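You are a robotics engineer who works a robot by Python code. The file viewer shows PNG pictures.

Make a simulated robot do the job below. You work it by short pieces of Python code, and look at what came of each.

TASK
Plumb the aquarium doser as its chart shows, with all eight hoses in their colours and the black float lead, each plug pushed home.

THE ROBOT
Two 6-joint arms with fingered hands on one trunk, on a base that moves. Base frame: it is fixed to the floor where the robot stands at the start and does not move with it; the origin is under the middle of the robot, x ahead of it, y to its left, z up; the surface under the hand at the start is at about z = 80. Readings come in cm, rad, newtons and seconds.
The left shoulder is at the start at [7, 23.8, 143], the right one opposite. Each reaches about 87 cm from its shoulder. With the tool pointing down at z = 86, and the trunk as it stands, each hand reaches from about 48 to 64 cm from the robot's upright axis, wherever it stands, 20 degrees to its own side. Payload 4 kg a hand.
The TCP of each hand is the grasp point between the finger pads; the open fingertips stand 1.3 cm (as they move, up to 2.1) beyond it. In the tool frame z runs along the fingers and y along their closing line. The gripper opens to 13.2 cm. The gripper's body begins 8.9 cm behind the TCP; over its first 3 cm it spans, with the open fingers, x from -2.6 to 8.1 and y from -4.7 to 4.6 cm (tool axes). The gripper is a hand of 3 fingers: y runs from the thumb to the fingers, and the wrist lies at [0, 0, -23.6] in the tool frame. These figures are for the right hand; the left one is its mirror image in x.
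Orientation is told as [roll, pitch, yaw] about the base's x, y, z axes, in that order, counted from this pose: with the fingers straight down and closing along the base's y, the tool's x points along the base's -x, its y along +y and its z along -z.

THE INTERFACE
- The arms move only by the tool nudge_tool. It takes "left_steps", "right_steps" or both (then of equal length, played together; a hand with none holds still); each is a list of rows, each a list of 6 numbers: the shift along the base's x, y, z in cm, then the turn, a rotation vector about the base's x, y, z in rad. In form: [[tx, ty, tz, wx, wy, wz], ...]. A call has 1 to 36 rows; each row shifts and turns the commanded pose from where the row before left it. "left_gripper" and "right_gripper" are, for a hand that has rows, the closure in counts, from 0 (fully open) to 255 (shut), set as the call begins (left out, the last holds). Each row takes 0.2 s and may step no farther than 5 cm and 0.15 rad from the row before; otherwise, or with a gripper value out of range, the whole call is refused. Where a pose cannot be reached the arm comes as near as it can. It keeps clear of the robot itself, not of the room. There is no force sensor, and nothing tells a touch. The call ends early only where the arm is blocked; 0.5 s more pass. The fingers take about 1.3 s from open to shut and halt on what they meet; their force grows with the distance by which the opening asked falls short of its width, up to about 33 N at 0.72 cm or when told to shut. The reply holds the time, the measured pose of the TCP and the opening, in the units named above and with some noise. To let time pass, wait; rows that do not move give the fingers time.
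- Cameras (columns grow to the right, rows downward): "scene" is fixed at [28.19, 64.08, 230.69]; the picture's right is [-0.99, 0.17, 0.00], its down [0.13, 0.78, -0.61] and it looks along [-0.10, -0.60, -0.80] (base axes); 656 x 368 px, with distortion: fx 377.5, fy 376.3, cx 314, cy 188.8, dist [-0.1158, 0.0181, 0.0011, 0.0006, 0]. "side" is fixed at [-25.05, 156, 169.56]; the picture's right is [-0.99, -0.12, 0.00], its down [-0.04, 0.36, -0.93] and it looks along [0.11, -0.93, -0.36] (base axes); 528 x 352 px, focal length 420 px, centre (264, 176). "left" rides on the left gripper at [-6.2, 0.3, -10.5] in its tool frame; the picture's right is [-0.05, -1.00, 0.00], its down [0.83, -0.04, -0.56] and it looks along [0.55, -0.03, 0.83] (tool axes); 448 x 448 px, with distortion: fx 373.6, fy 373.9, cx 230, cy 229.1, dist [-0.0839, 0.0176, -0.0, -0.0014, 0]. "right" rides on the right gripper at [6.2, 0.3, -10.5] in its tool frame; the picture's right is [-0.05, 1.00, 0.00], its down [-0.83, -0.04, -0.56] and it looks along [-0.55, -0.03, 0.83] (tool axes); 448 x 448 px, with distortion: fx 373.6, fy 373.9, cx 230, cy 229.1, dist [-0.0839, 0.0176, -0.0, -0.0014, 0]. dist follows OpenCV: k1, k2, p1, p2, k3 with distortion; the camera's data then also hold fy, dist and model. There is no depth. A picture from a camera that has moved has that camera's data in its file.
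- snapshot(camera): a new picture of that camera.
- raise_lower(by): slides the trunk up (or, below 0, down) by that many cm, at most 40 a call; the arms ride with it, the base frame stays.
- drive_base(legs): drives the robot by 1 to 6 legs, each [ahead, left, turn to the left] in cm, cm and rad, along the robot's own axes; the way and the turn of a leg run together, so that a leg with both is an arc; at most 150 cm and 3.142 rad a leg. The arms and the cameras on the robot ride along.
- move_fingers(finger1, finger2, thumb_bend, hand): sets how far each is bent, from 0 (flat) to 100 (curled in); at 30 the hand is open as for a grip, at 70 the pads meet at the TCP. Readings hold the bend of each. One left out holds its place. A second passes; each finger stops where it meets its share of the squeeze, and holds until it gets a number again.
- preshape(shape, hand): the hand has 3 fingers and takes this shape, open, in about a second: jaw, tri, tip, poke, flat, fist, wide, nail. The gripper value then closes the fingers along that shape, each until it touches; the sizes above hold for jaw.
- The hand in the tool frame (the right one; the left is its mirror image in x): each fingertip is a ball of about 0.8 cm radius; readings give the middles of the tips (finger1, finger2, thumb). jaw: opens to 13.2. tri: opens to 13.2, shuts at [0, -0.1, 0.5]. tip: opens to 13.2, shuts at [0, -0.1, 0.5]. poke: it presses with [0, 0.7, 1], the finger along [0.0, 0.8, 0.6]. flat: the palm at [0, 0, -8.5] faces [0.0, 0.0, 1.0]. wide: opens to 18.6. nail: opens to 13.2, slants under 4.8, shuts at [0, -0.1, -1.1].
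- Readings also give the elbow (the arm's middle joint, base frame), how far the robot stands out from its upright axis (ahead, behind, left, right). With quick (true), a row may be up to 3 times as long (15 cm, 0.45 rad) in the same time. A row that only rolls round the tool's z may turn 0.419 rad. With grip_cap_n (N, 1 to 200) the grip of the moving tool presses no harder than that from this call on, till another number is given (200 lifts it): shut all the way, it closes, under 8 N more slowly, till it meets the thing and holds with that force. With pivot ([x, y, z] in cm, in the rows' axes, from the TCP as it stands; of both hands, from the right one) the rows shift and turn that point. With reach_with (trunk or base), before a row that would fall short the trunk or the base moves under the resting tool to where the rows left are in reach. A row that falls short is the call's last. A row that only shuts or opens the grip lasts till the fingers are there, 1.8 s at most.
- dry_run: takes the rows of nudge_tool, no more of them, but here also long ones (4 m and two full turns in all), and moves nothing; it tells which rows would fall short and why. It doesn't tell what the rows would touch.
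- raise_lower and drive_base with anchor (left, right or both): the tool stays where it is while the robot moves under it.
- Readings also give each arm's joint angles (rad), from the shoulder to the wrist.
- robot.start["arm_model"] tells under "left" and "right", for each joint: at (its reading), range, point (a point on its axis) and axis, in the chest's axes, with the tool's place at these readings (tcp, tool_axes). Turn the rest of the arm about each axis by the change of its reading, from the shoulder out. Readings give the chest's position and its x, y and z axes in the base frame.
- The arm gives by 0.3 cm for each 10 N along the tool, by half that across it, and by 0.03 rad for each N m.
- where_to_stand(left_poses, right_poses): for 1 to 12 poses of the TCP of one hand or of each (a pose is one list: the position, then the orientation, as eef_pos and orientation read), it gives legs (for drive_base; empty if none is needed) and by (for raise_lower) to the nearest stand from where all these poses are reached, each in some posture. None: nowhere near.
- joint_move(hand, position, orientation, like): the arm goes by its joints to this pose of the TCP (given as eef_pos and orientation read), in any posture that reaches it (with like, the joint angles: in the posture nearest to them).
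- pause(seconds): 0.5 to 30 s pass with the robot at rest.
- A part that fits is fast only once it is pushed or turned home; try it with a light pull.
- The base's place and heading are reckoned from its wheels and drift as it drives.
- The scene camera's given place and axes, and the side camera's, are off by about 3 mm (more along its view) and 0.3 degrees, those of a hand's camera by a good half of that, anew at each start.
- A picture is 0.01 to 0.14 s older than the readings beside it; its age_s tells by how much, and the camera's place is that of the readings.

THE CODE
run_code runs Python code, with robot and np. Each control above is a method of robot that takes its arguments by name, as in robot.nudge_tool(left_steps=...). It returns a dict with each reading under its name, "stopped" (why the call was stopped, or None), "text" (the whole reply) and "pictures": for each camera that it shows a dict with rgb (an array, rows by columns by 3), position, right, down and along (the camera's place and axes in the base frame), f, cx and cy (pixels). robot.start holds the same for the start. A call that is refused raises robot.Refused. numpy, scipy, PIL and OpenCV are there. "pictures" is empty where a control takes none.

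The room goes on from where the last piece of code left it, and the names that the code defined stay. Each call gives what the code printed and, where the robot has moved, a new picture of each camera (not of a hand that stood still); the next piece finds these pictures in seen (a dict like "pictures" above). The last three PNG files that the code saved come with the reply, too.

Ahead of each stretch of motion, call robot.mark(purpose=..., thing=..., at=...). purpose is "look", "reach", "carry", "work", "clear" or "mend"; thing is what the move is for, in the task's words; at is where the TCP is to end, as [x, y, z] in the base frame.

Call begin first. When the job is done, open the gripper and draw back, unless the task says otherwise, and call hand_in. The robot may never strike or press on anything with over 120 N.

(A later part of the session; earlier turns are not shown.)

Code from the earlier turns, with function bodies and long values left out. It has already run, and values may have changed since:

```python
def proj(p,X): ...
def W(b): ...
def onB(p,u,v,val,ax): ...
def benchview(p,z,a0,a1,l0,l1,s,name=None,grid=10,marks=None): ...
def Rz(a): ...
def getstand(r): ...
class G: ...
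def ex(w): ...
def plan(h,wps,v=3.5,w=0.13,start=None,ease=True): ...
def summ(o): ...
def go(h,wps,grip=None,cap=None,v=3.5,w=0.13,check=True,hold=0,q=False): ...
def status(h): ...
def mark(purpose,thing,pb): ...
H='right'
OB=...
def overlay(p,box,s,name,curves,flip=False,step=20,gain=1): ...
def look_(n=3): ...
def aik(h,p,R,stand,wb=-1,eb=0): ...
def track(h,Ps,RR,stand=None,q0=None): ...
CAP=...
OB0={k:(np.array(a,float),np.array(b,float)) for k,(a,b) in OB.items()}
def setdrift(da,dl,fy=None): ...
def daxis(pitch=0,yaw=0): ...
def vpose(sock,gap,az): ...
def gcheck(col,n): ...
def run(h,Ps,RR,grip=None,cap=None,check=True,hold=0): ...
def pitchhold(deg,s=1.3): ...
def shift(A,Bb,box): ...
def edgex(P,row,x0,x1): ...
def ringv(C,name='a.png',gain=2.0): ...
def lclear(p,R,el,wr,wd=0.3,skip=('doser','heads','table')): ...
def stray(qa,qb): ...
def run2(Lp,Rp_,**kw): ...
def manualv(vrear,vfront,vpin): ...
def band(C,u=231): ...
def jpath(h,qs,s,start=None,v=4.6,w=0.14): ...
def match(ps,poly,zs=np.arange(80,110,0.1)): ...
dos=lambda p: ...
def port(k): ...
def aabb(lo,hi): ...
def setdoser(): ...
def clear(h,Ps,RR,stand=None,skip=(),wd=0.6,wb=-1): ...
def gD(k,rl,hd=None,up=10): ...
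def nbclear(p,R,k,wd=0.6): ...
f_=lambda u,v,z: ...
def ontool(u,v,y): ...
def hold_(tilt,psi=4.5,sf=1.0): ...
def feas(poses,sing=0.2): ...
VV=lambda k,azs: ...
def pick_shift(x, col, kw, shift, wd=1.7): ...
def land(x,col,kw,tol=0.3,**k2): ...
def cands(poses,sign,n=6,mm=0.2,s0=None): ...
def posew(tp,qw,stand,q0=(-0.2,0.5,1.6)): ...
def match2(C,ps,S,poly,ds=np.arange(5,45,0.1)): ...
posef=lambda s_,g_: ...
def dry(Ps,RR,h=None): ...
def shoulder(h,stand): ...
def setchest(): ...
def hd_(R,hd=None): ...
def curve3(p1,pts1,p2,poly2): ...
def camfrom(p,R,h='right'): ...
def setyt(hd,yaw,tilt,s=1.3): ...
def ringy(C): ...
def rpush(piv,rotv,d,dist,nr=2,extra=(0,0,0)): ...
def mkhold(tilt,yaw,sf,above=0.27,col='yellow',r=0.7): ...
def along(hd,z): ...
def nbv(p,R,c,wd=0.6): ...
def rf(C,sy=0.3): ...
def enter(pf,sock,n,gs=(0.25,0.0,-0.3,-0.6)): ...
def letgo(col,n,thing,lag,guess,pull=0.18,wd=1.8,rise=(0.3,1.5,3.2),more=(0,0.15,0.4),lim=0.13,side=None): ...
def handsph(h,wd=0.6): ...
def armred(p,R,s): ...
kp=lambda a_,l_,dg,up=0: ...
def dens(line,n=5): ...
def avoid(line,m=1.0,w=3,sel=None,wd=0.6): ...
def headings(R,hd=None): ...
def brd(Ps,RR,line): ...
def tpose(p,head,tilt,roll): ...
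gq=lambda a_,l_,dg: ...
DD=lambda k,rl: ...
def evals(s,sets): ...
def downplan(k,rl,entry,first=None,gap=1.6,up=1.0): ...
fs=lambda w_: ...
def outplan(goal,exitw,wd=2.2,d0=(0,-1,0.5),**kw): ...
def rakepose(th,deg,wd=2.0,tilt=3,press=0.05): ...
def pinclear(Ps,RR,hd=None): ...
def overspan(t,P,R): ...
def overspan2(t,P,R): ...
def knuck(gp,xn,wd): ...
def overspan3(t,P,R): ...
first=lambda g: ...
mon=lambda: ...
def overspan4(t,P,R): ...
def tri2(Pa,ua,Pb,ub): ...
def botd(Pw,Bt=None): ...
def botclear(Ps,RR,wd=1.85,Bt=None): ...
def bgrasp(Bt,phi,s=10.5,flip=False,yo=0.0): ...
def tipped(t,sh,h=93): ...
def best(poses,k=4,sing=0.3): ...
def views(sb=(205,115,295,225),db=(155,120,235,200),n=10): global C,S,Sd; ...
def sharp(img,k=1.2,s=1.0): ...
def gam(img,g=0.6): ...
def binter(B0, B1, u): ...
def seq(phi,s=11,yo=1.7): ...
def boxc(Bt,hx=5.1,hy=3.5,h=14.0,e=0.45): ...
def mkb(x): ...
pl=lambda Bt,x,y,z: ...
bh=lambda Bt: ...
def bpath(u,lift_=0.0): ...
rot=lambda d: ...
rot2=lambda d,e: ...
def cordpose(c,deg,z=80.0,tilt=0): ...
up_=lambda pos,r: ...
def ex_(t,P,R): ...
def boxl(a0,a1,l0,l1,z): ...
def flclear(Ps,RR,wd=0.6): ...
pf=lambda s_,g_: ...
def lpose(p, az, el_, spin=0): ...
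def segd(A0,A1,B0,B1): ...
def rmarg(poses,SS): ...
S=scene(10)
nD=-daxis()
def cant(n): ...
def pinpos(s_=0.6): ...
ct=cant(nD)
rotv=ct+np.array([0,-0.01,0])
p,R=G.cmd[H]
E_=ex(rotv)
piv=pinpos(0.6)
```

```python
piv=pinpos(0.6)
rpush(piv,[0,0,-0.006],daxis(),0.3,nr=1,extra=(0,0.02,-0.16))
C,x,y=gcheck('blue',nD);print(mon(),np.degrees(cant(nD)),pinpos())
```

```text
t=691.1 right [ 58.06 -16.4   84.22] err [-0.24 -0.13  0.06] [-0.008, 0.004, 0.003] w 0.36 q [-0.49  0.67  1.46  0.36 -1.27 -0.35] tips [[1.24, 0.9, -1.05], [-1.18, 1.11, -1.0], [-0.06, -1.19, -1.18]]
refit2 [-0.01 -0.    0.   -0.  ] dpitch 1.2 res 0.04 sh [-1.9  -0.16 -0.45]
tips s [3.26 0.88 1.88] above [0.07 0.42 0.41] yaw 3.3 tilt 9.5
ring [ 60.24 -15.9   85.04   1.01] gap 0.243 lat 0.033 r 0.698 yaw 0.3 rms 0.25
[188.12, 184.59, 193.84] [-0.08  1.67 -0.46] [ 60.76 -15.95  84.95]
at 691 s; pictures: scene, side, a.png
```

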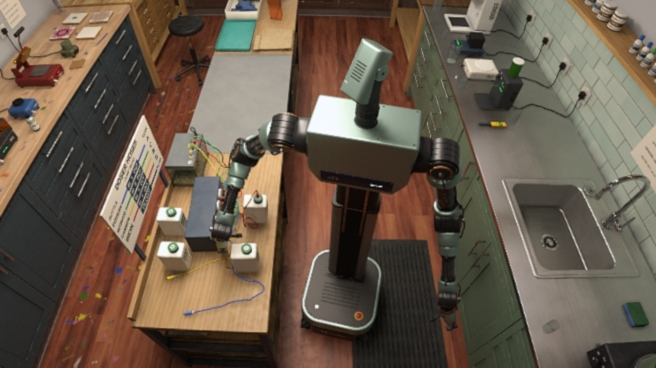

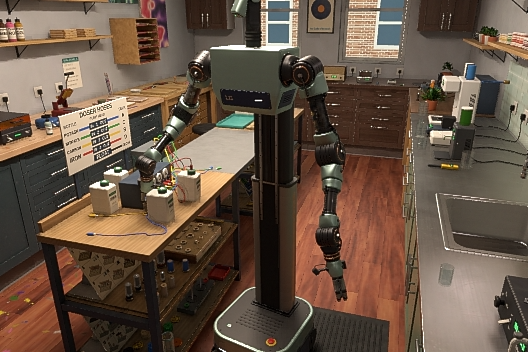

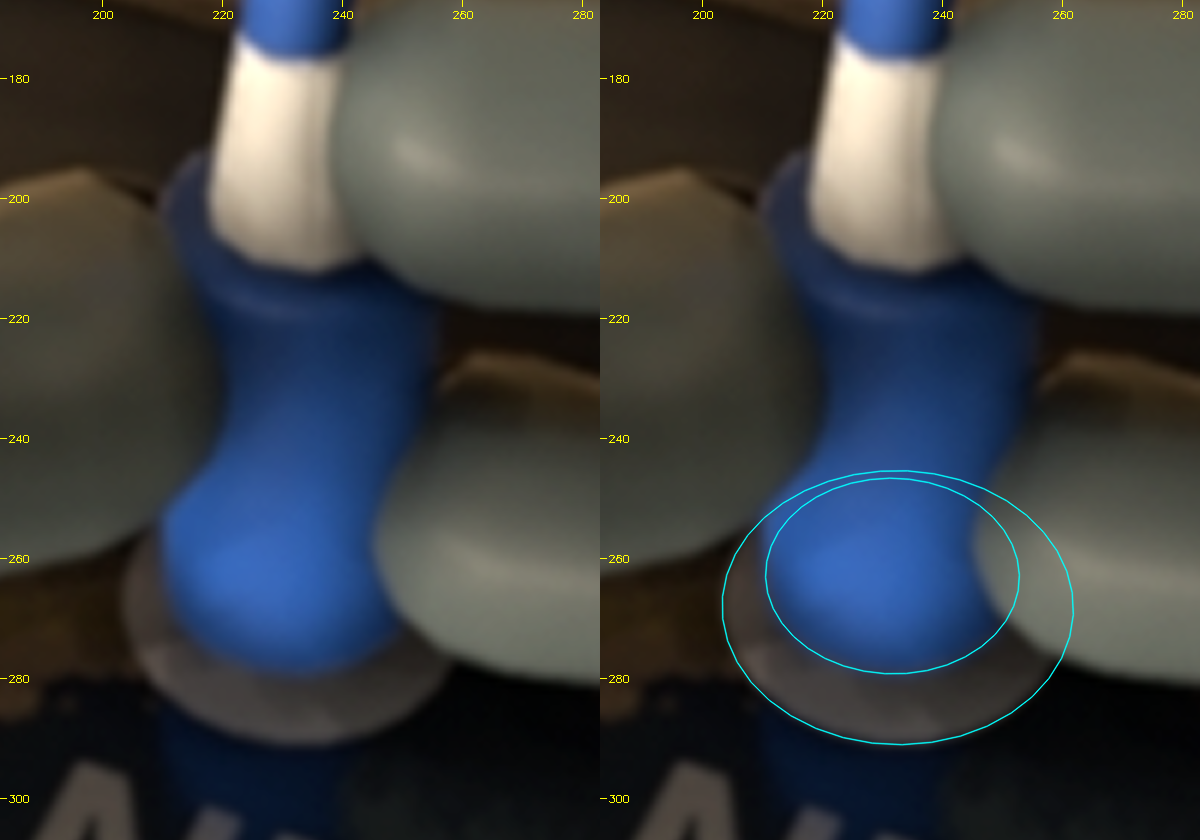

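```python
piv=pinpos(0.6)
rpush(piv,[0,0.008,0],daxis(),0.32,nr=1,extra=(0,0.0,-0.1))
C,x,y=gcheck('blue',nD);print(mon(),np.degrees(cant(nD)),pinpos())
```

```text
t=691.8 right [ 58.38 -16.4   84.15] err [-0.24 -0.15  0.07] [-0.004, 0.003, -0.003] w 0.36 q [-0.48  0.67  1.45  0.37 -1.27 -0.36] tips [[1.13, 1.04, -1.12], [-1.18, 1.11, -1.0], [-0.06, -1.19, -1.18]]
refit2 [-0.02  0.    0.   -0.05] dpitch -0.2 res 0.03 sh [-1.89 -0.16 -0.45]
tips s [3.16 0.87 1.87] above [0.15 0.42 0.41] yaw 3.4 tilt 9.7
ring [ 60.54 -15.93  84.84   1.02] gap 0.098 lat 0.034 r 0.689 yaw 0.9 rms 0.41
[187.99, 184.52, 193.9] [-0.05  1.07 -0.35] [ 61.06 -15.93  84.85]
at 692 s; pictures: scene, side, a.png
```

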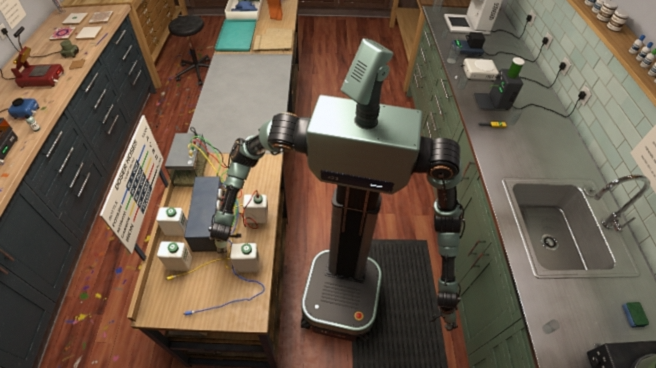

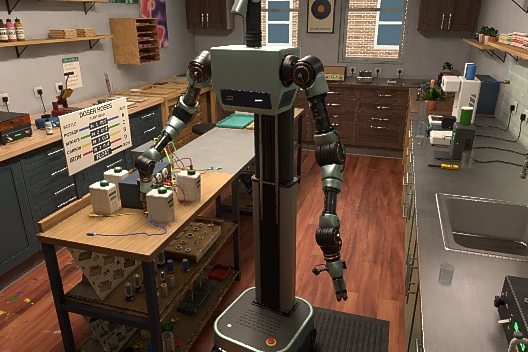

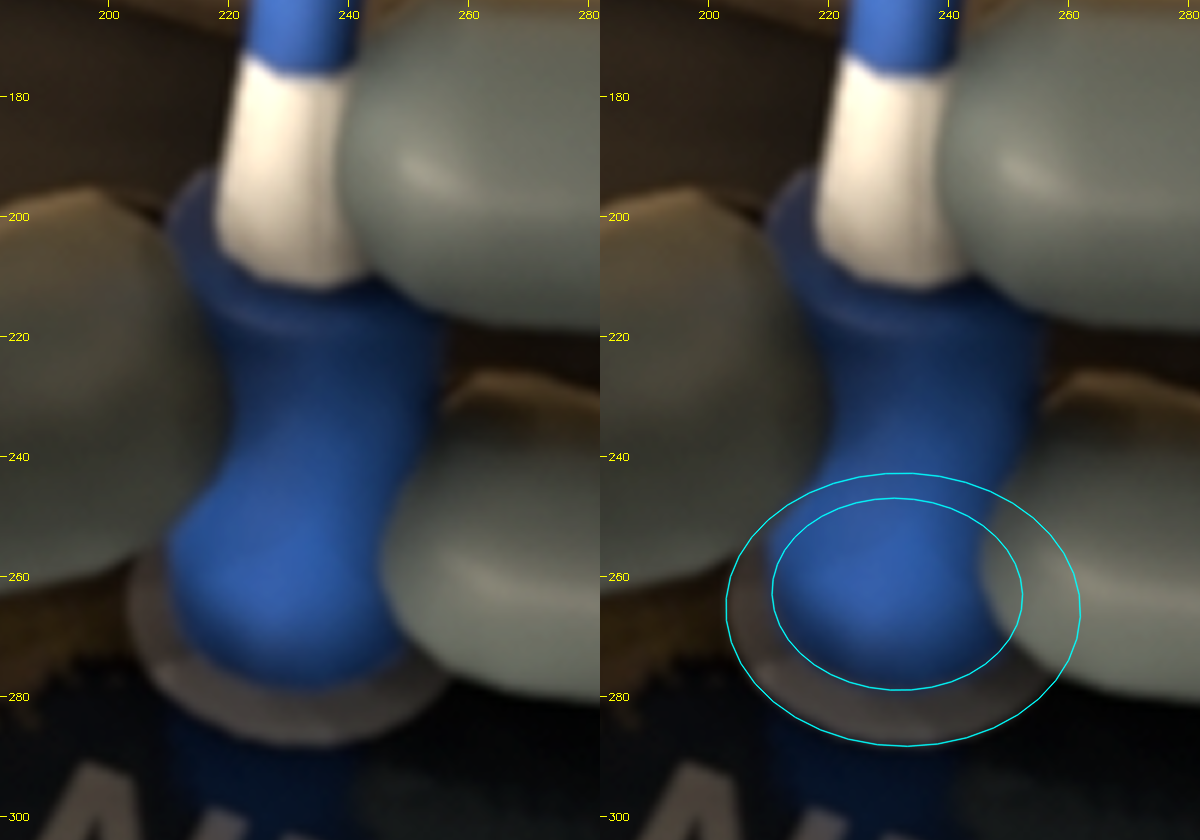

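```python
piv=pinpos(0.6)
rpush(piv,[0,0.004,0],daxis(),0.28,nr=1,extra=(0,0.0,-0.08))
C,x,y=gcheck('blue',nD);print(mon(),np.degrees(cant(nD)),pinpos())
```

```text
t=692.4 right [ 58.5  -16.26  84.22] err [-0.39 -0.02  0.21] [-0.002, 0.01, -0.007] w 0.39 q [-0.48  0.68  1.43  0.39 -1.26 -0.37] tips [[1.13, 1.04, -1.12], [-1.18, 1.11, -1.0], [-0.06, -1.19, -1.18]]
refit2 [-0.   -0.03  0.   -0.52] dpitch 0.8 res 0.10 sh [-1.9  -0.18 -0.47]
tips s [3.17 0.88 1.86] above [0.17 0.41 0.42] yaw 3.9 tilt 8.9
ring [ 60.83 -15.93  84.8    1.02] gap 0.108 lat 0.033 r 0.688 yaw 1.4 rms 0.38
[187.84, 184.31, 193.87] [-0.08  1.8  -0.17] [ 61.35 -15.93  84.81]
at 692 s; pictures: scene, side, a.png
```

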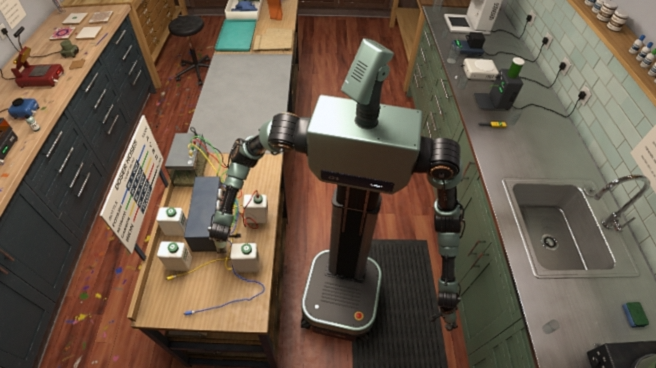

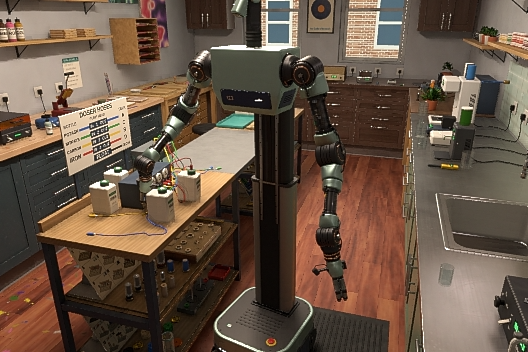

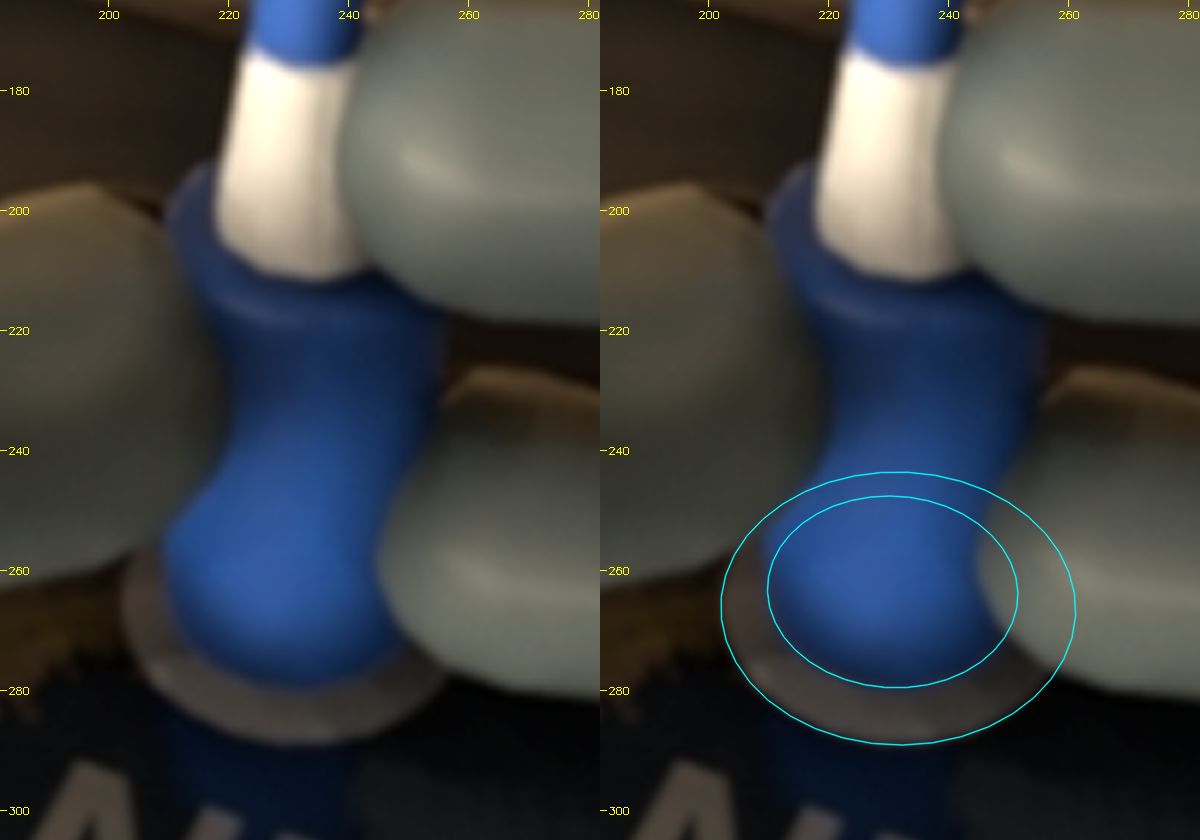

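```python
G.fy=0.036;nD=-daxis()
piv=pinpos(0.6)
rpush(piv,[0,0.012,0],daxis(),-0.4,nr=2,extra=(0,0.0,0.33))
C,x,y=gcheck('blue',nD);print(mon(),np.degrees(cant(nD)),pinpos())
```

```text
t=693.2 right [ 58.51 -16.16  84.37] err [ 0.02  0.1  -0.  ] [-0.008, 0.01, -0.0] w 0.32 q [-0.48  0.68  1.44  0.41 -1.28 -0.38] tips [[1.13, 1.04, -1.12], [-1.18, 1.11, -1.0], [-0.06, -1.19, -1.18]]
refit2 [-0.01  0.    0.   -0.3 ] dpitch -1.3 res 0.01 sh [-1.89 -0.18 -0.44]
tips s [3.18 0.89 1.86] above [0.14 0.43 0.41] yaw 4.2 tilt 10.2
ring [ 60.43 -15.94  85.07   1.01] gap 0.060 lat 0.051 r 0.685 yaw 0.6 rms 0.37
[187.8, 184.17, 193.9] [-0.    0.02 -0.06] [ 60.95 -15.97  85.09]
at 693 s; pictures: scene, side, a.png
```

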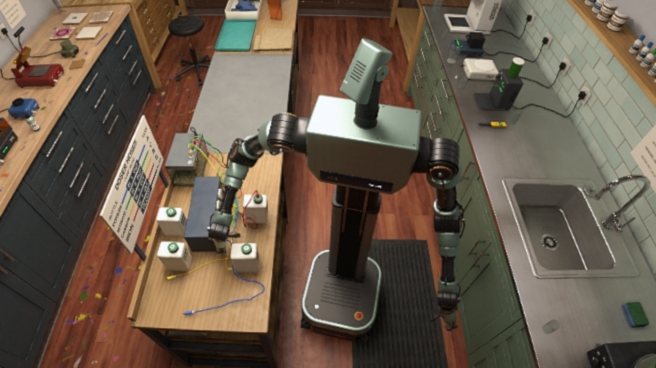

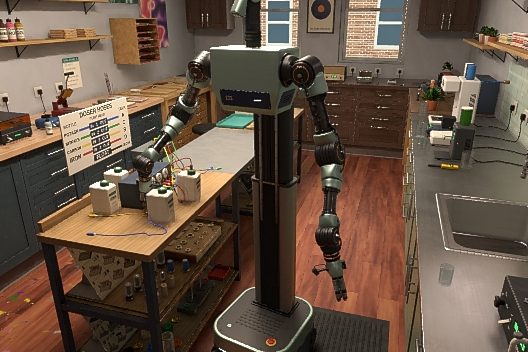

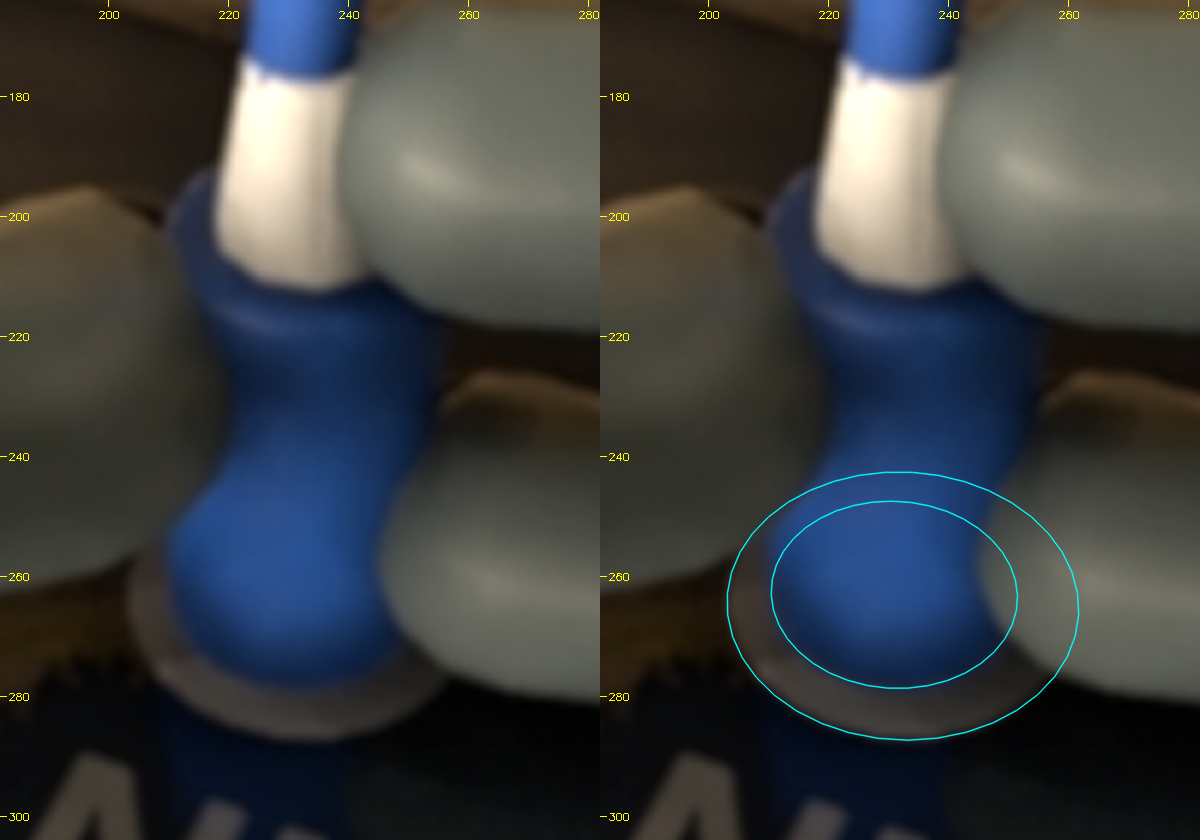

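```python
p_,R_=G.cmd[H];up=-R_[:,2]
T=[p_+nD*0.25+up*r_+nD*m_ for r_,m_ in zip((0.3,1.3,2.6),(0.05,0.3,0.5))];print(flclear(T,[R_]*3,1.8),clear(H,T,[R_]*3,wd=1.8,skip=('pI','FL','doser','heads')))
C=letgo('blue',nD,'blue hose plug in IN1',0.18,x[:3]+nD*0.2,rise=(0.3,1.3,2.6),more=(0.05,0.3,0.5));print(mon())
```

```text
[1.6 1.7 1.9] {'cFL': (1.8, 2, 41), 'table': (3.9, 0, 4)}
t=693.9 right [ 58.5  -16.16  84.39] err [0.37 0.11 0.02] [-0.009, 0.006, 0.002] w 0.32 q [-0.48  0.68  1.45  0.4  -1.28 -0.38] tips [[1.19, 0.84, -1.13], [-1.18, 1.11, -1.0], [-0.06, -1.19, -1.18]]
refit2 [-0.    0.01  0.    0.23] dpitch -0.4 res -0.02 sh [-1.9  -0.17 -0.43]
tips s [3.22 0.9  1.87] above [0.12 0.43 0.41] yaw 3.9 tilt 10.5
ring [ 60.07 -15.95  85.06   1.01] gap 0.058 lat 0.052 r 0.686 yaw 0.5 rms 0.36
t=695.1 right [ 57.41 -15.4   86.92] err [0.18 0.01 0.15] [-0.009, 0.004, 0.002] w 1.92 q [-0.53  0.73  1.57  0.43 -1.35 -0.31] tips [[1.24, 1.71, -1.06], [-1.22, 1.78, -1.12], [0.04, -1.72, -1.16]]
ring [ 60.23 -15.92  84.86   1.  ] gap 0.083 lat 0.020 r 0.719 yaw 2.3 rms 0.28
[187.8, 184.19, 193.89]
at 695 s; pictures: scene, right, side, a.png
```

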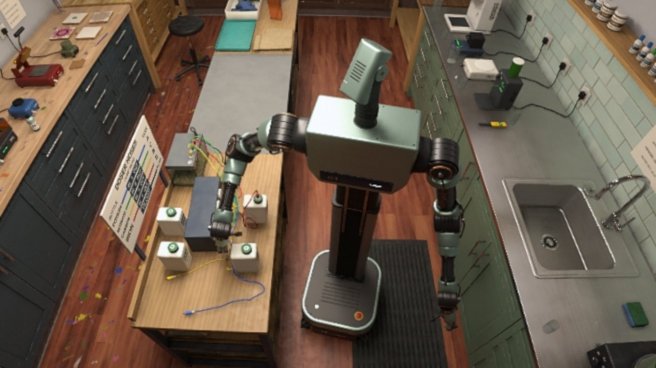

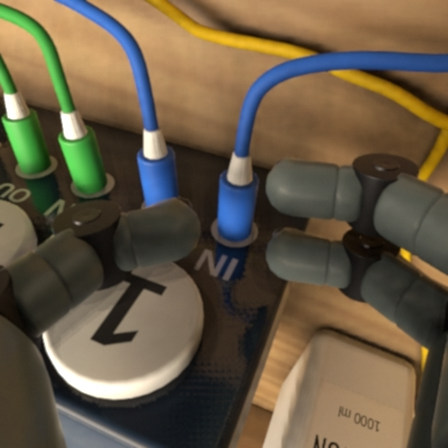

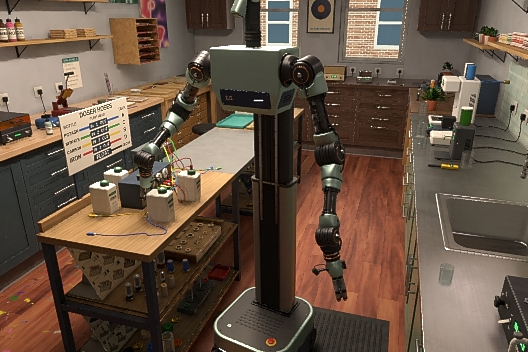

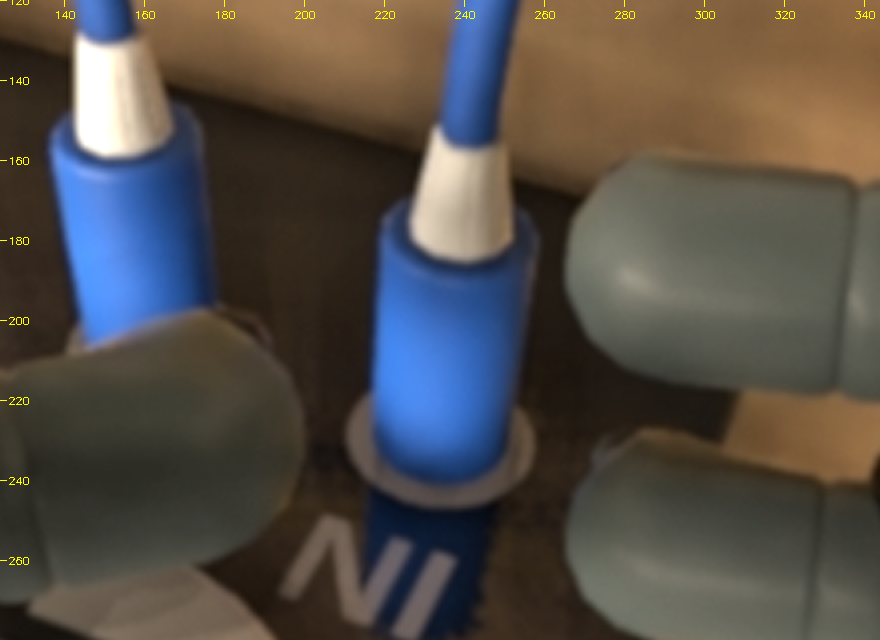

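```python
views((150,225,280,325),(70,160,190,250))
benchview(S,80.4,33,92,-22,26,16,'c.png',grid=5);pass
```

```text
at 695 s; pictures: a.png, b.png, c.png
```

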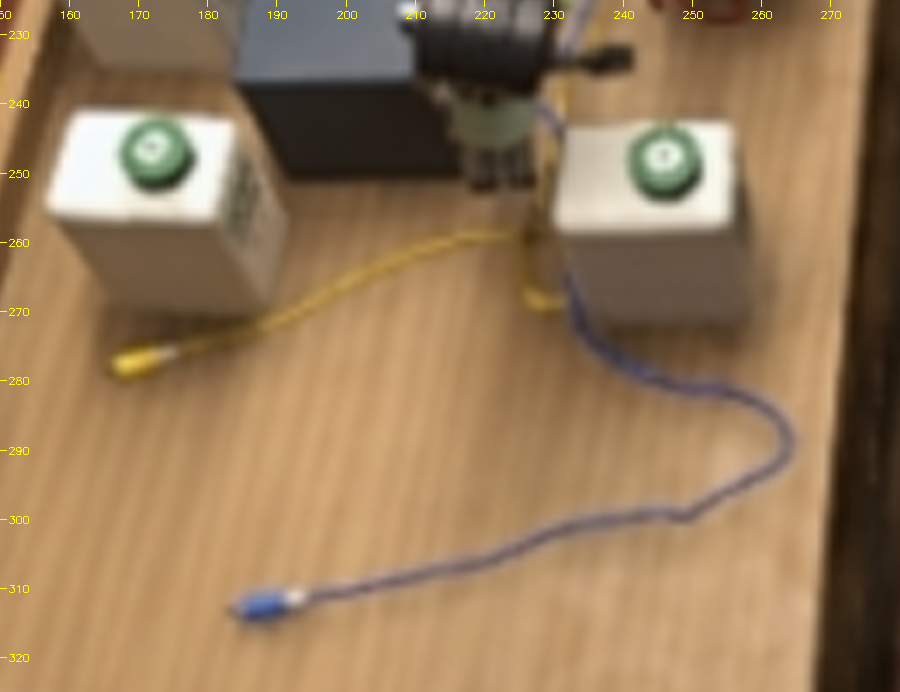

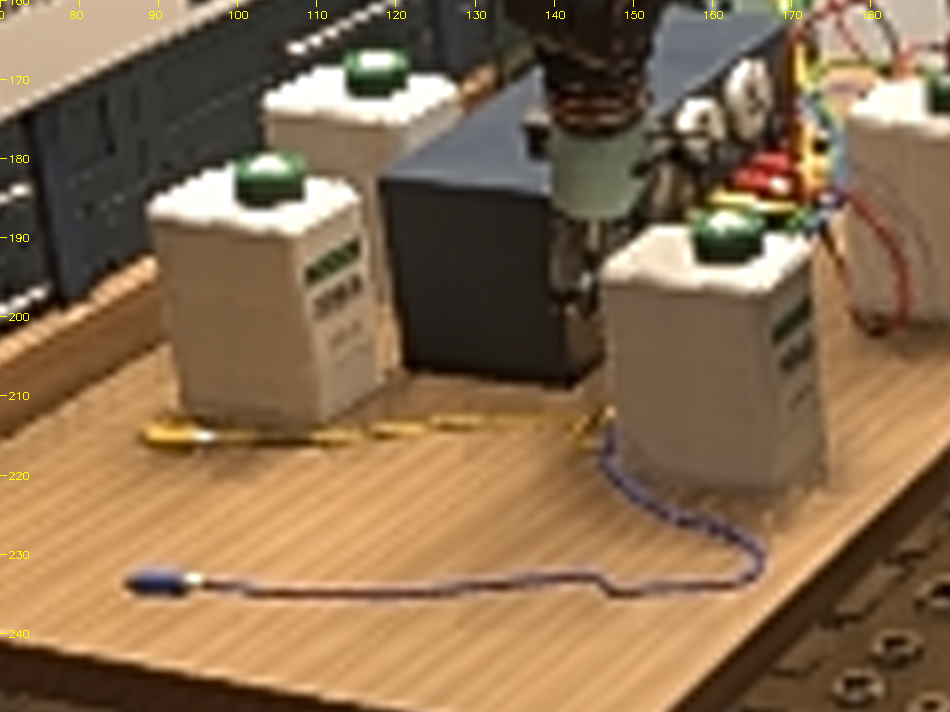

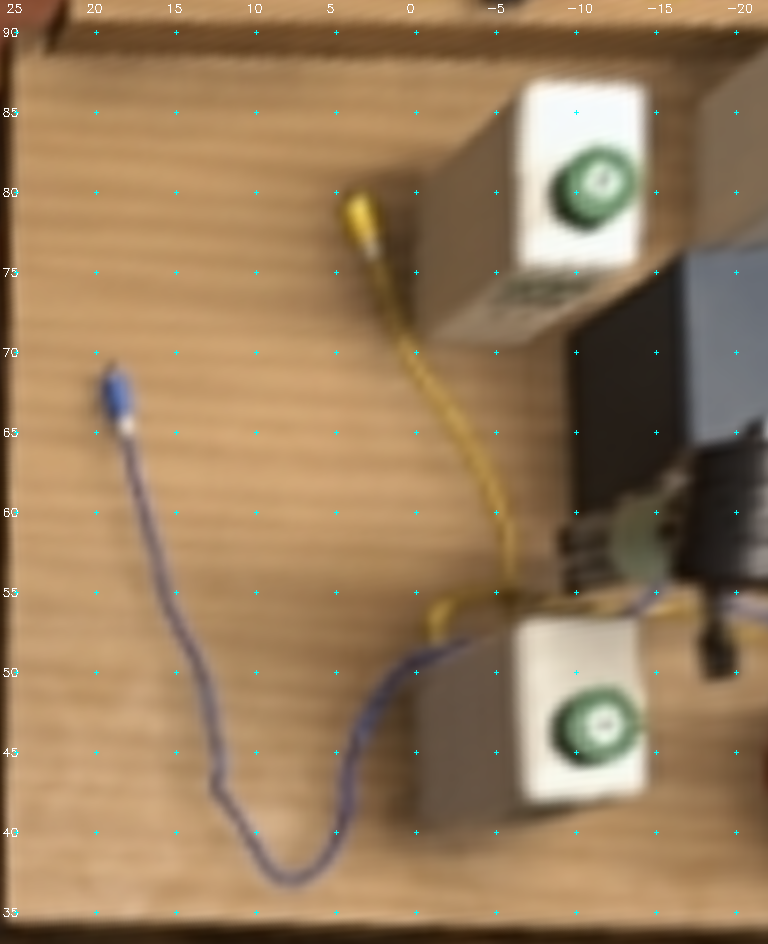

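```python
setdrift(0.9,-3.0)
tgt=np.array([60.05,-15.95,85.25])-G.dr;DY=0.077;p0_=np.array([58.2,-12.5,85.25])
t_=(tgt-Rz(DY)@p0_)[:2];DP=np.r_[np.linalg.solve(np.eye(2)-Rz(DY)[:2,:2],t_),0];print(DP,port('in1'),port('float')-G.dr)
OB0['dL']=(np.array([59.3,-16,80]),np.array([71.1,-10.2,93.6]));OB0['BL']=(np.array([71.3,-8.3,80]),np.array([82,-0.9,93.6]));setdrift(0.9,-3.0,0.036)
hov=tpose((64.5,-2.0,85.5),5,8,5)
wps=[tpose((57.6,-13,88.6),-5,9,14),tpose((58.8,-8,89.2),-8,8,8),tpose((62,-3.5,87.6),-2,8,5),hov]
Ps,RR=plan(H,wps,v=2.6,w=0.1);print(summ(track(H,Ps,RR)),dry(Ps,RR))
for p,R in zip(Ps,RR): print(np.round(p,1),clear(H,[p],[R],skip=('pI','table'),wd=1.8))
```

```text
[64.52 -0.39  0.  ] [ 60.05 -15.95  85.25] [ 61.33 -41.2   85.25]
rows 9 minmargin 0.58@1 maxstep 0.16 endq [-0.16  0.69  1.23  0.56 -1.15 -0.53] elbowz 124 True
[ 57.3 -15.2  87.3] {'dL': (1.3, 0, 1), 'cFL': (2.0, 0, 41), 'FL': (2.3, 0, 12), 'heads': (1.13, 0, 16), 'doser': (1.31, 0, 1)}
[ 57.4 -14.1  88.1] {'dL': (1.2, 0, 1), 'cFL': (2.0, 0, 41), 'FL': (3.2, 0, 12), 'heads': (1.06, 0, 14), 'doser': (1.7, 0, 1)}
[ 57.7 -12.7  88.7] {'dL': (1.9, 0, 1), 'cFL': (2.8, 0, 41), 'FL': (3.9, 0, 10), 'heads': (1.05, 0, 15), 'doser': (1.79, 0, 14)}
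[ 58.2 -10.2  89.1] {'dL': (1.8, 0, 16), 'cFL': (3.8, 0, 41), 'heads': (1.1, 0, 16), 'doser': (1.53, 0, 16)}
[59.  -7.6 89.2] {'dL': (1.6, 0, 18), 'heads': (2.7, 0, 17), 'doser': (1.75, 0, 18)}
[60.3 -5.4 88.6] {'dL': (1.8, 0, 18), 'doser': (2.77, 0, 18)}
[61.9 -3.6 87.7] {'dL': (3.3, 0, 18)}
[63.6 -2.4 86.3] {}
[64.5 -2.  85.5] {}
at 695 s; pictures: scene, side
```

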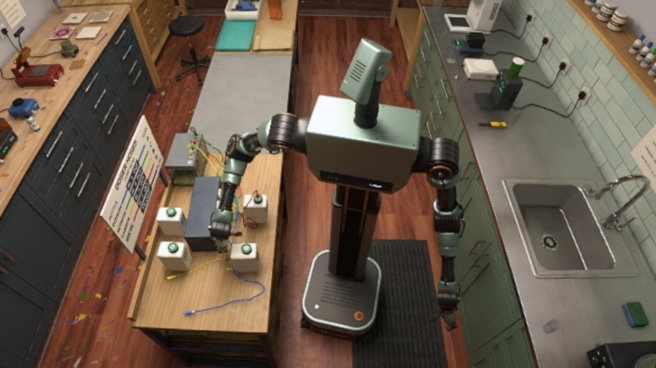

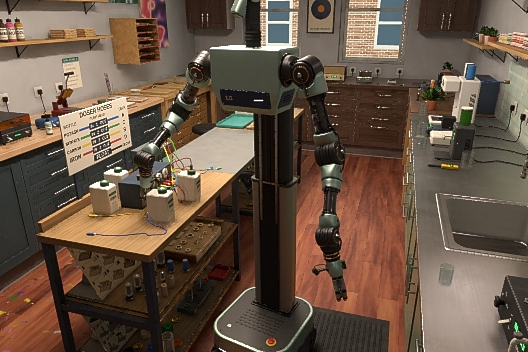

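```python
hov=tpose((66,-3.0,84.5),8,8,5)
wps=[tpose((57.2,-13,88.7),-6,9,14),tpose((58.3,-8,89.4),-9,8,8),tpose((62,-3.7,87.6),-2,8,5),hov]
Ps,RR=plan(H,wps,v=2.6,w=0.1);print(clear(H,Ps,RR,skip=('pI','table'),wd=1.8))
mark('reach','yellow hose',(67.5,-4.5,79.8))
run(H,Ps,RR);status(H)
C=look_(4);overlay(C,np.array([0,0,448,448]),2,'a.png',[])
```

```text
{'dL': (1.3, 0, 1), 'cFL': (1.9, 1, 41), 'FL': (2.2, 0, 12), 'heads': (1.18, 0, 16), 'doser': (1.31, 0, 1)}
t=697.6 right [65.98 -3.03 84.52] err [-0.02 -0.03  0.02] [-0.01, 0.007, -0.0] w 1.92 q [-0.14  0.7   1.14  0.59 -1.1  -0.64] tips [[1.24, 1.71, -1.06], [-1.22, 1.78, -1.12], [0.04, -1.72, -1.16]]
at 698 s; pictures: scene, right, side, a.png
```

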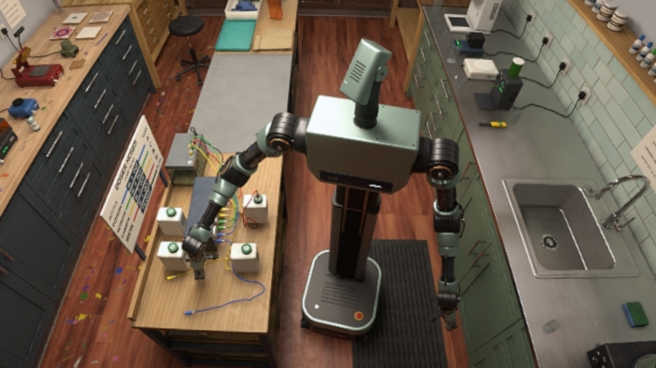

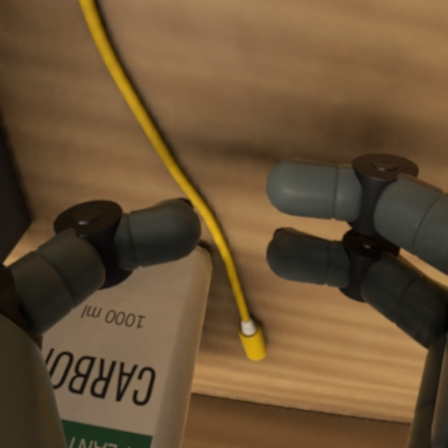

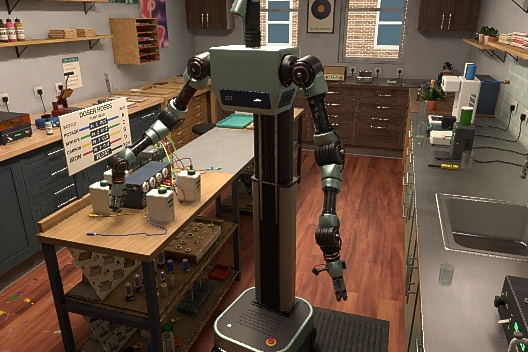

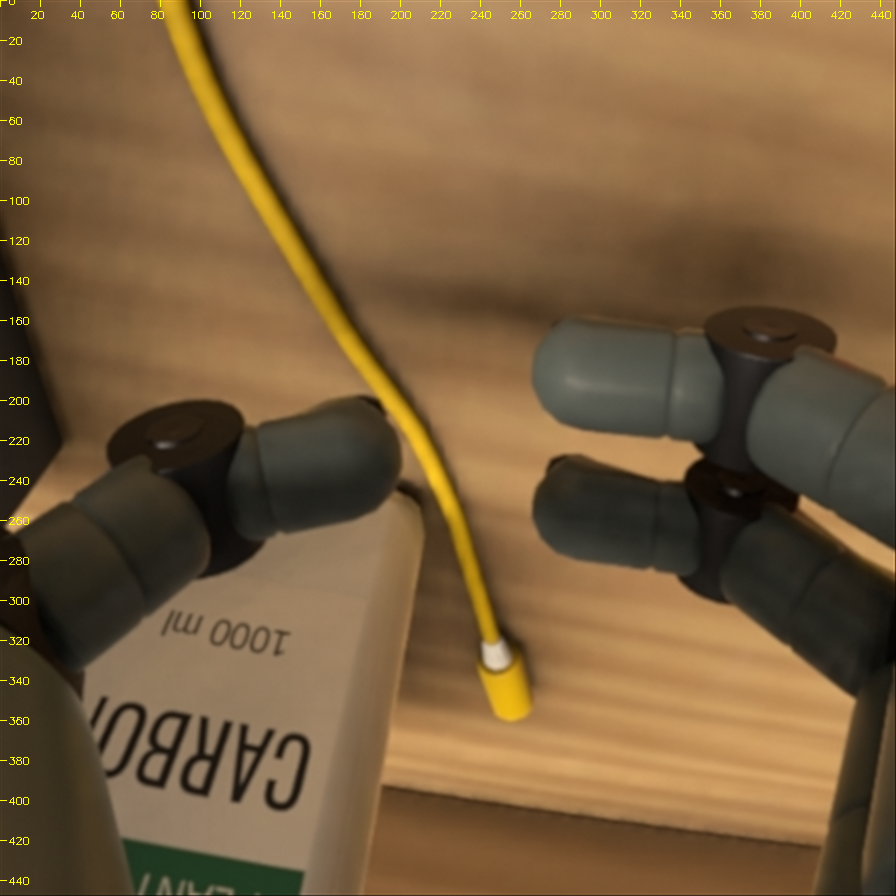

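```python
yc=np.array([onB(C,u,v,80.3,2) for u,v in [(89,0),(104,50),(128,100),(158,150),(178,180),(196,203),(212,225),(228,260),(245,320)]]);print(np.round(yc,2))
print('plug',onB(C,256,352,80.69,2),onB(C,249,333,80.69,2))
print('doser back-left',onB(C,33,221,80,2),onB(C,0,120,80,2),'CARBON',onB(C,198,245,80,2),onB(C,211,258,80,2))
print(OB['dL'],OB['BL'])
def cp(c,head,tilt,roll):
    p,R=tpose((0,0,0),head,tilt,roll);tips=np.array([[1.2,1.3,-1.1],[-1.2,1.3,-1.1],[0,-1.3,-1.15]])@R.T;m=R@[0,0,-1.15]
    return np.array([c[0]-m[0],c[1]-m[1],80+0.87-tips[:,2].min()-0.03])-G.off,R
for a_ in (66.5,67.5,68.5):
    l_=np.interp(a_,yc[:,0],yc[:,1]);hd_=np.degrees(np.arctan2(np.interp(a_+1.2,yc[:,0],yc[:,1])-np.interp(a_-1.2,yc[:,0],yc[:,1]),2.4))
    for head in (8,15,22):
        g=cp((a_,l_),head,3,2);print(a_,round(l_,1),round(hd_),head,clear(H,[g[0]],[g[1]],skip=('table','doser'),wd=1.8))
```

```text
[[61.28 -8.7  80.3 ]
 [62.89 -8.37 80.3 ]
 [64.72 -7.63 80.3 ]
 [66.82 -6.52 80.3 ]
 [68.25 -5.66 80.3 ]
 [69.44 -4.81 80.3 ]
 [70.7  -3.98 80.3 ]
 [73.05 -2.98 80.3 ]
 [78.38 -1.44 80.3 ]]
plug [81.44 -0.29 80.69] [79.2  -1.06 80.69]
doser back-left [ 72.24 -13.63  80.  ] [ 66.36 -13.58  80.  ] CARBON [72.5  -4.66 80.  ] [73.38 -3.92 80.  ]
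(array([ 60.2, -19. ,  80. ]), array([ 72. , -13.2,  93.6])) (array([ 72.2, -11.3,  80. ]), array([82.9, -3.9, 93.6]))
66.5 -6.7 29 8 {'dL': (-0.1, 0, 18), 'BL': (3.2, 0, 27), 'cBL': (3.9, 0, 27), 'heads': (3.61, 0, 21)}
66.5 -6.7 29 15 {'dL': (0.1, 0, 18), 'BL': (3.2, 0, 27), 'heads': (3.57, 0, 21)}
66.5 -6.7 29 22 {'dL': (0.3, 0, 18), 'BL': (2.8, 0, 18), 'heads': (3.56, 0, 21)}
67.5 -6.1 31 8 {'dL': (0.5, 0, 18), 'BL': (2.3, 0, 27), 'cBL': (2.9, 0, 27)}
67.5 -6.1 31 15 {'dL': (0.6, 0, 18), 'BL': (2.2, 0, 24), 'cBL': (3.0, 0, 27)}
67.5 -6.1 31 22 {'dL': (0.8, 0, 18), 'BL': (1.8, 0, 18), 'cBL': (3.0, 0, 27)}
68.5 -5.5 34 8 {'dL': (1.1, 0, 18), 'BL': (1.3, 0, 27), 'cBL': (1.9, 0, 27)}
68.5 -5.5 34 15 {'BL': (1.2, 0, 24), 'dL': (1.3, 0, 18), 'cBL': (2.0, 0, 27)}
68.5 -5.5 34 22 {'BL': (0.8, 0, 18), 'dL': (1.5, 0, 18), 'cBL': (2.0, 0, 27)}
at 698 s; pictures: none, as the robot has not moved
```

```python
g=cp((68.1,-5.75),17,4,3);print(g[0],clear(H,[g[0]],[g[1]],skip=('table','doser'),wd=1.8))
go(H,[(g[0]+[-0.2,0.1,1.6],g[1]),g],v=1.6,w=0.08)
C=look_(3);overlay(C,np.array([60,100,400,380]),2.8,'a.png',[proj(C,W(yc))])
```

```text
[68.11 -5.75 79.9 ] {'dL': (1.1, 0, 18), 'BL': (1.7, 0, 18), 'cBL': (2.7, 0, 27)}
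t=699.1 right [68.13 -5.7  79.93] err [0.02 0.06 0.03] [-0.009, 0.006, 0.005] w 1.92 q [ 0.01  0.67  0.74  0.74 -0.92 -1.11] tips [[1.24, 1.71, -1.06], [-1.22, 1.78, -1.12], [0.04, -1.72, -1.16]]
at 699 s; pictures: scene, right, side, a.png
```

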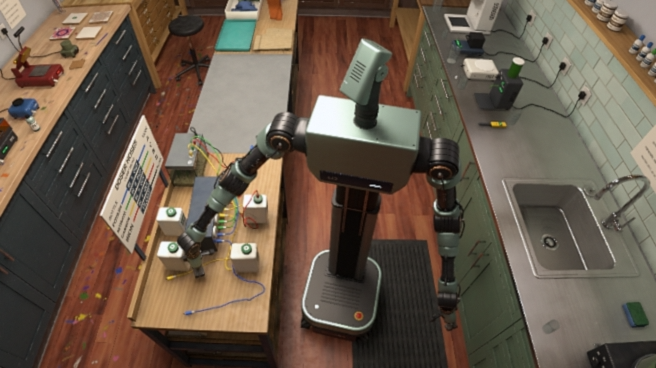

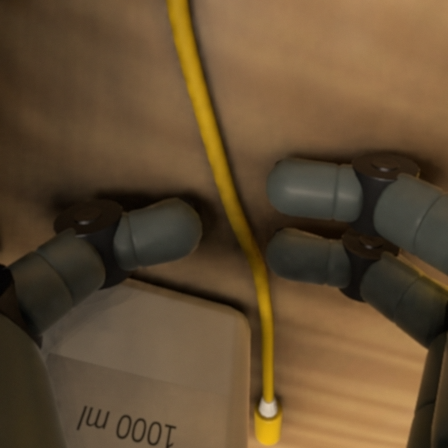

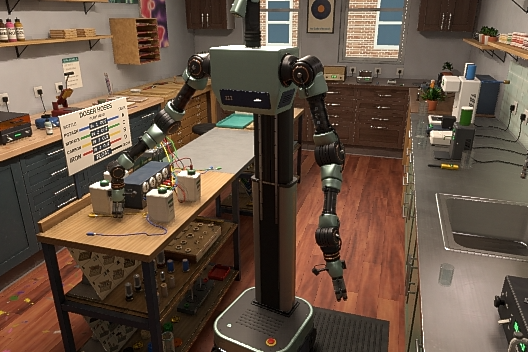

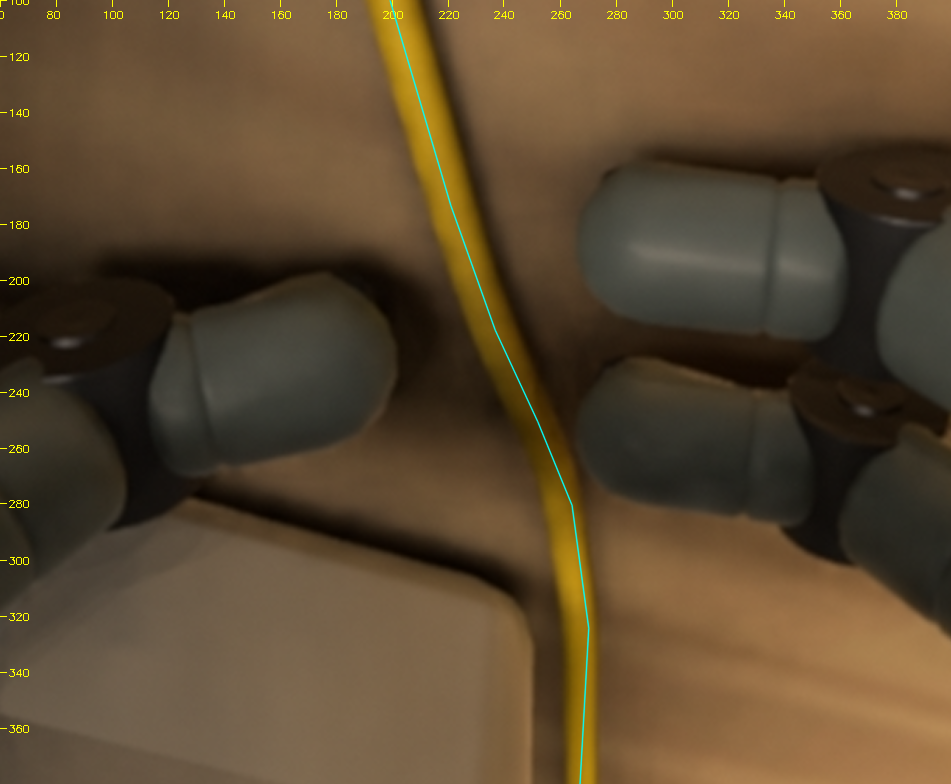

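```python
st=getstand(G.r);print(st)
for nm in ('CARBON','POTASH'):
  cap=CAP[nm]+G.dr
  for az in (100,120,135,150,165,180,195,210,225):
    o=[]
    for gap in (0,5):
        p,R=vpose(cap,gap,az)
        for wb in (-1,1):
            q,m,el,wr=aik(H,p,R,st,wb);o.append((np.round(q,2).tolist(),round(float(m),2)))
    print(nm,az,o[0],o[2][1],'| flip',o[1][1],np.round(el),clear(H,[vpose(cap,0,az)[0]],[R],skip=('table','cBL' if nm=='CARBON' else 'cFL')))
```

```text
[  0.02 -16.65 149.2    1.29]
CARBON 100 ([0.65, 0.58, 0.19, -0.64, -1.82, -2.54], -1.0) -1.0 | flip -1.0 [ 49.  -3. 130.] {'BL': (3.8, 0, 1)}
CARBON 120 ([0.6, 0.46, 0.19, -0.84, -1.6, -2.52], -1.0) -0.03 | flip -1.0 [ 45.  -7. 124.] {'BL': (3.8, 0, 1)}
CARBON 135 ([0.26, 0.44, 0.71, -0.86, -1.59, -2.67], 0.07) 0.18 | flip 0.07 [ 43. -15. 121.] {'BL': (3.8, 0, 1)}
CARBON 150 ([-0.01, 0.47, 1.05, -0.89, -1.49, -2.74], 0.26) 0.14 | flip 0.41 [ 43. -22. 121.] {'BL': (3.8, 0, 1)}
CARBON 165 ([-0.22, 0.51, 1.25, -0.93, -1.32, -2.74], 0.27) 0.17 | flip 0.61 [ 43. -27. 123.] {'BL': (3.8, 0, 1)}
CARBON 180 ([-0.4, 0.58, 1.35, -1.01, -1.13, -2.65], 0.35) 0.28 | flip 0.71 [ 44. -32. 126.] {'pI': (3.3, 0, 47), 'BL': (3.8, 0, 1)}
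CARBON 195 ([-0.55, 0.66, 1.37, -1.17, -0.94, -2.46], 0.54) 0.45 | flip 0.6 [ 46. -35. 130.] {'pI': (0.6, 0, 46), 'BL': (3.8, 0, 1)}
CARBON 210 ([-0.65, 0.74, 1.32, -1.47, -0.79, -2.15], 0.5) 0.31 | flip 0.5 [ 48. -36. 134.] {'pI': (1.3, 0, 46), 'BL': (3.8, 0, 1)}
CARBON 225 ([-0.68, 0.79, 1.17, -1.94, -0.74, -1.69], 0.47) 0.24 | flip 0.47 [ 49. -36. 135.] {'BL': (3.8, 0, 1)}
POTASH 100 ([0.12, 0.1, 1.09, -0.68, -2.41, -2.36], -0.4) -0.54 | flip -0.4 [ 31. -13. 117.] {'FL': (3.9, 0, 1)}
POTASH 120 ([-0.04, -0.04, 1.27, -1.09, -2.21, -2.61], -0.2) -0.27 | flip -0.2 [ 25. -17. 117.] {'FL': (3.9, 0, 1)}
POTASH 135 ([-0.18, -0.13, 1.4, -1.33, -1.99, -2.72], 0.01) -0.01 | flip 0.01 [ 20. -20. 118.] {'FL': (3.9, 0, 1)}
POTASH 150 ([-0.34, -0.2, 1.51, -1.51, -1.74, -2.76], 0.2) 0.09 | flip 0.2 [ 16. -24. 119.] {'FL': (3.9, 0, 1)}
POTASH 165 ([-0.5, -0.23, 1.6, -1.66, -1.47, -2.75], 0.17) 0.1 | flip 0.17 [ 13. -28. 122.] {'FL': (3.9, 0, 1)}
POTASH 180 ([-0.66, -0.22, 1.68, -1.79, -1.23, -2.69], 0.18) 0.11 | flip 0.18 [ 12. -32. 124.] {'FL': (3.9, 0, 1)}
POTASH 195 ([-0.79, -0.16, 1.72, -1.92, -1.02, -2.57], 0.24) 0.2 | flip 0.24 [ 14. -37. 127.] {'FL': (3.9, 0, 1)}
POTASH 210 ([-0.89, -0.04, 1.74, -2.06, -0.87, -2.4], 0.26) 0.15 | flip 0.26 [ 18. -41. 129.] {'FL': (3.9, 0, 1)}
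POTASH 225 ([-0.96, 0.12, 1.73, -2.24, -0.78, -2.18], 0.19) 0.07 | flip 0.19 [ 24. -44. 131.] {'pI': (2.7, 0, 26), 'FL': (3.9, 0, 1)}
at 699 s; pictures: none, as the robot has not moved
```

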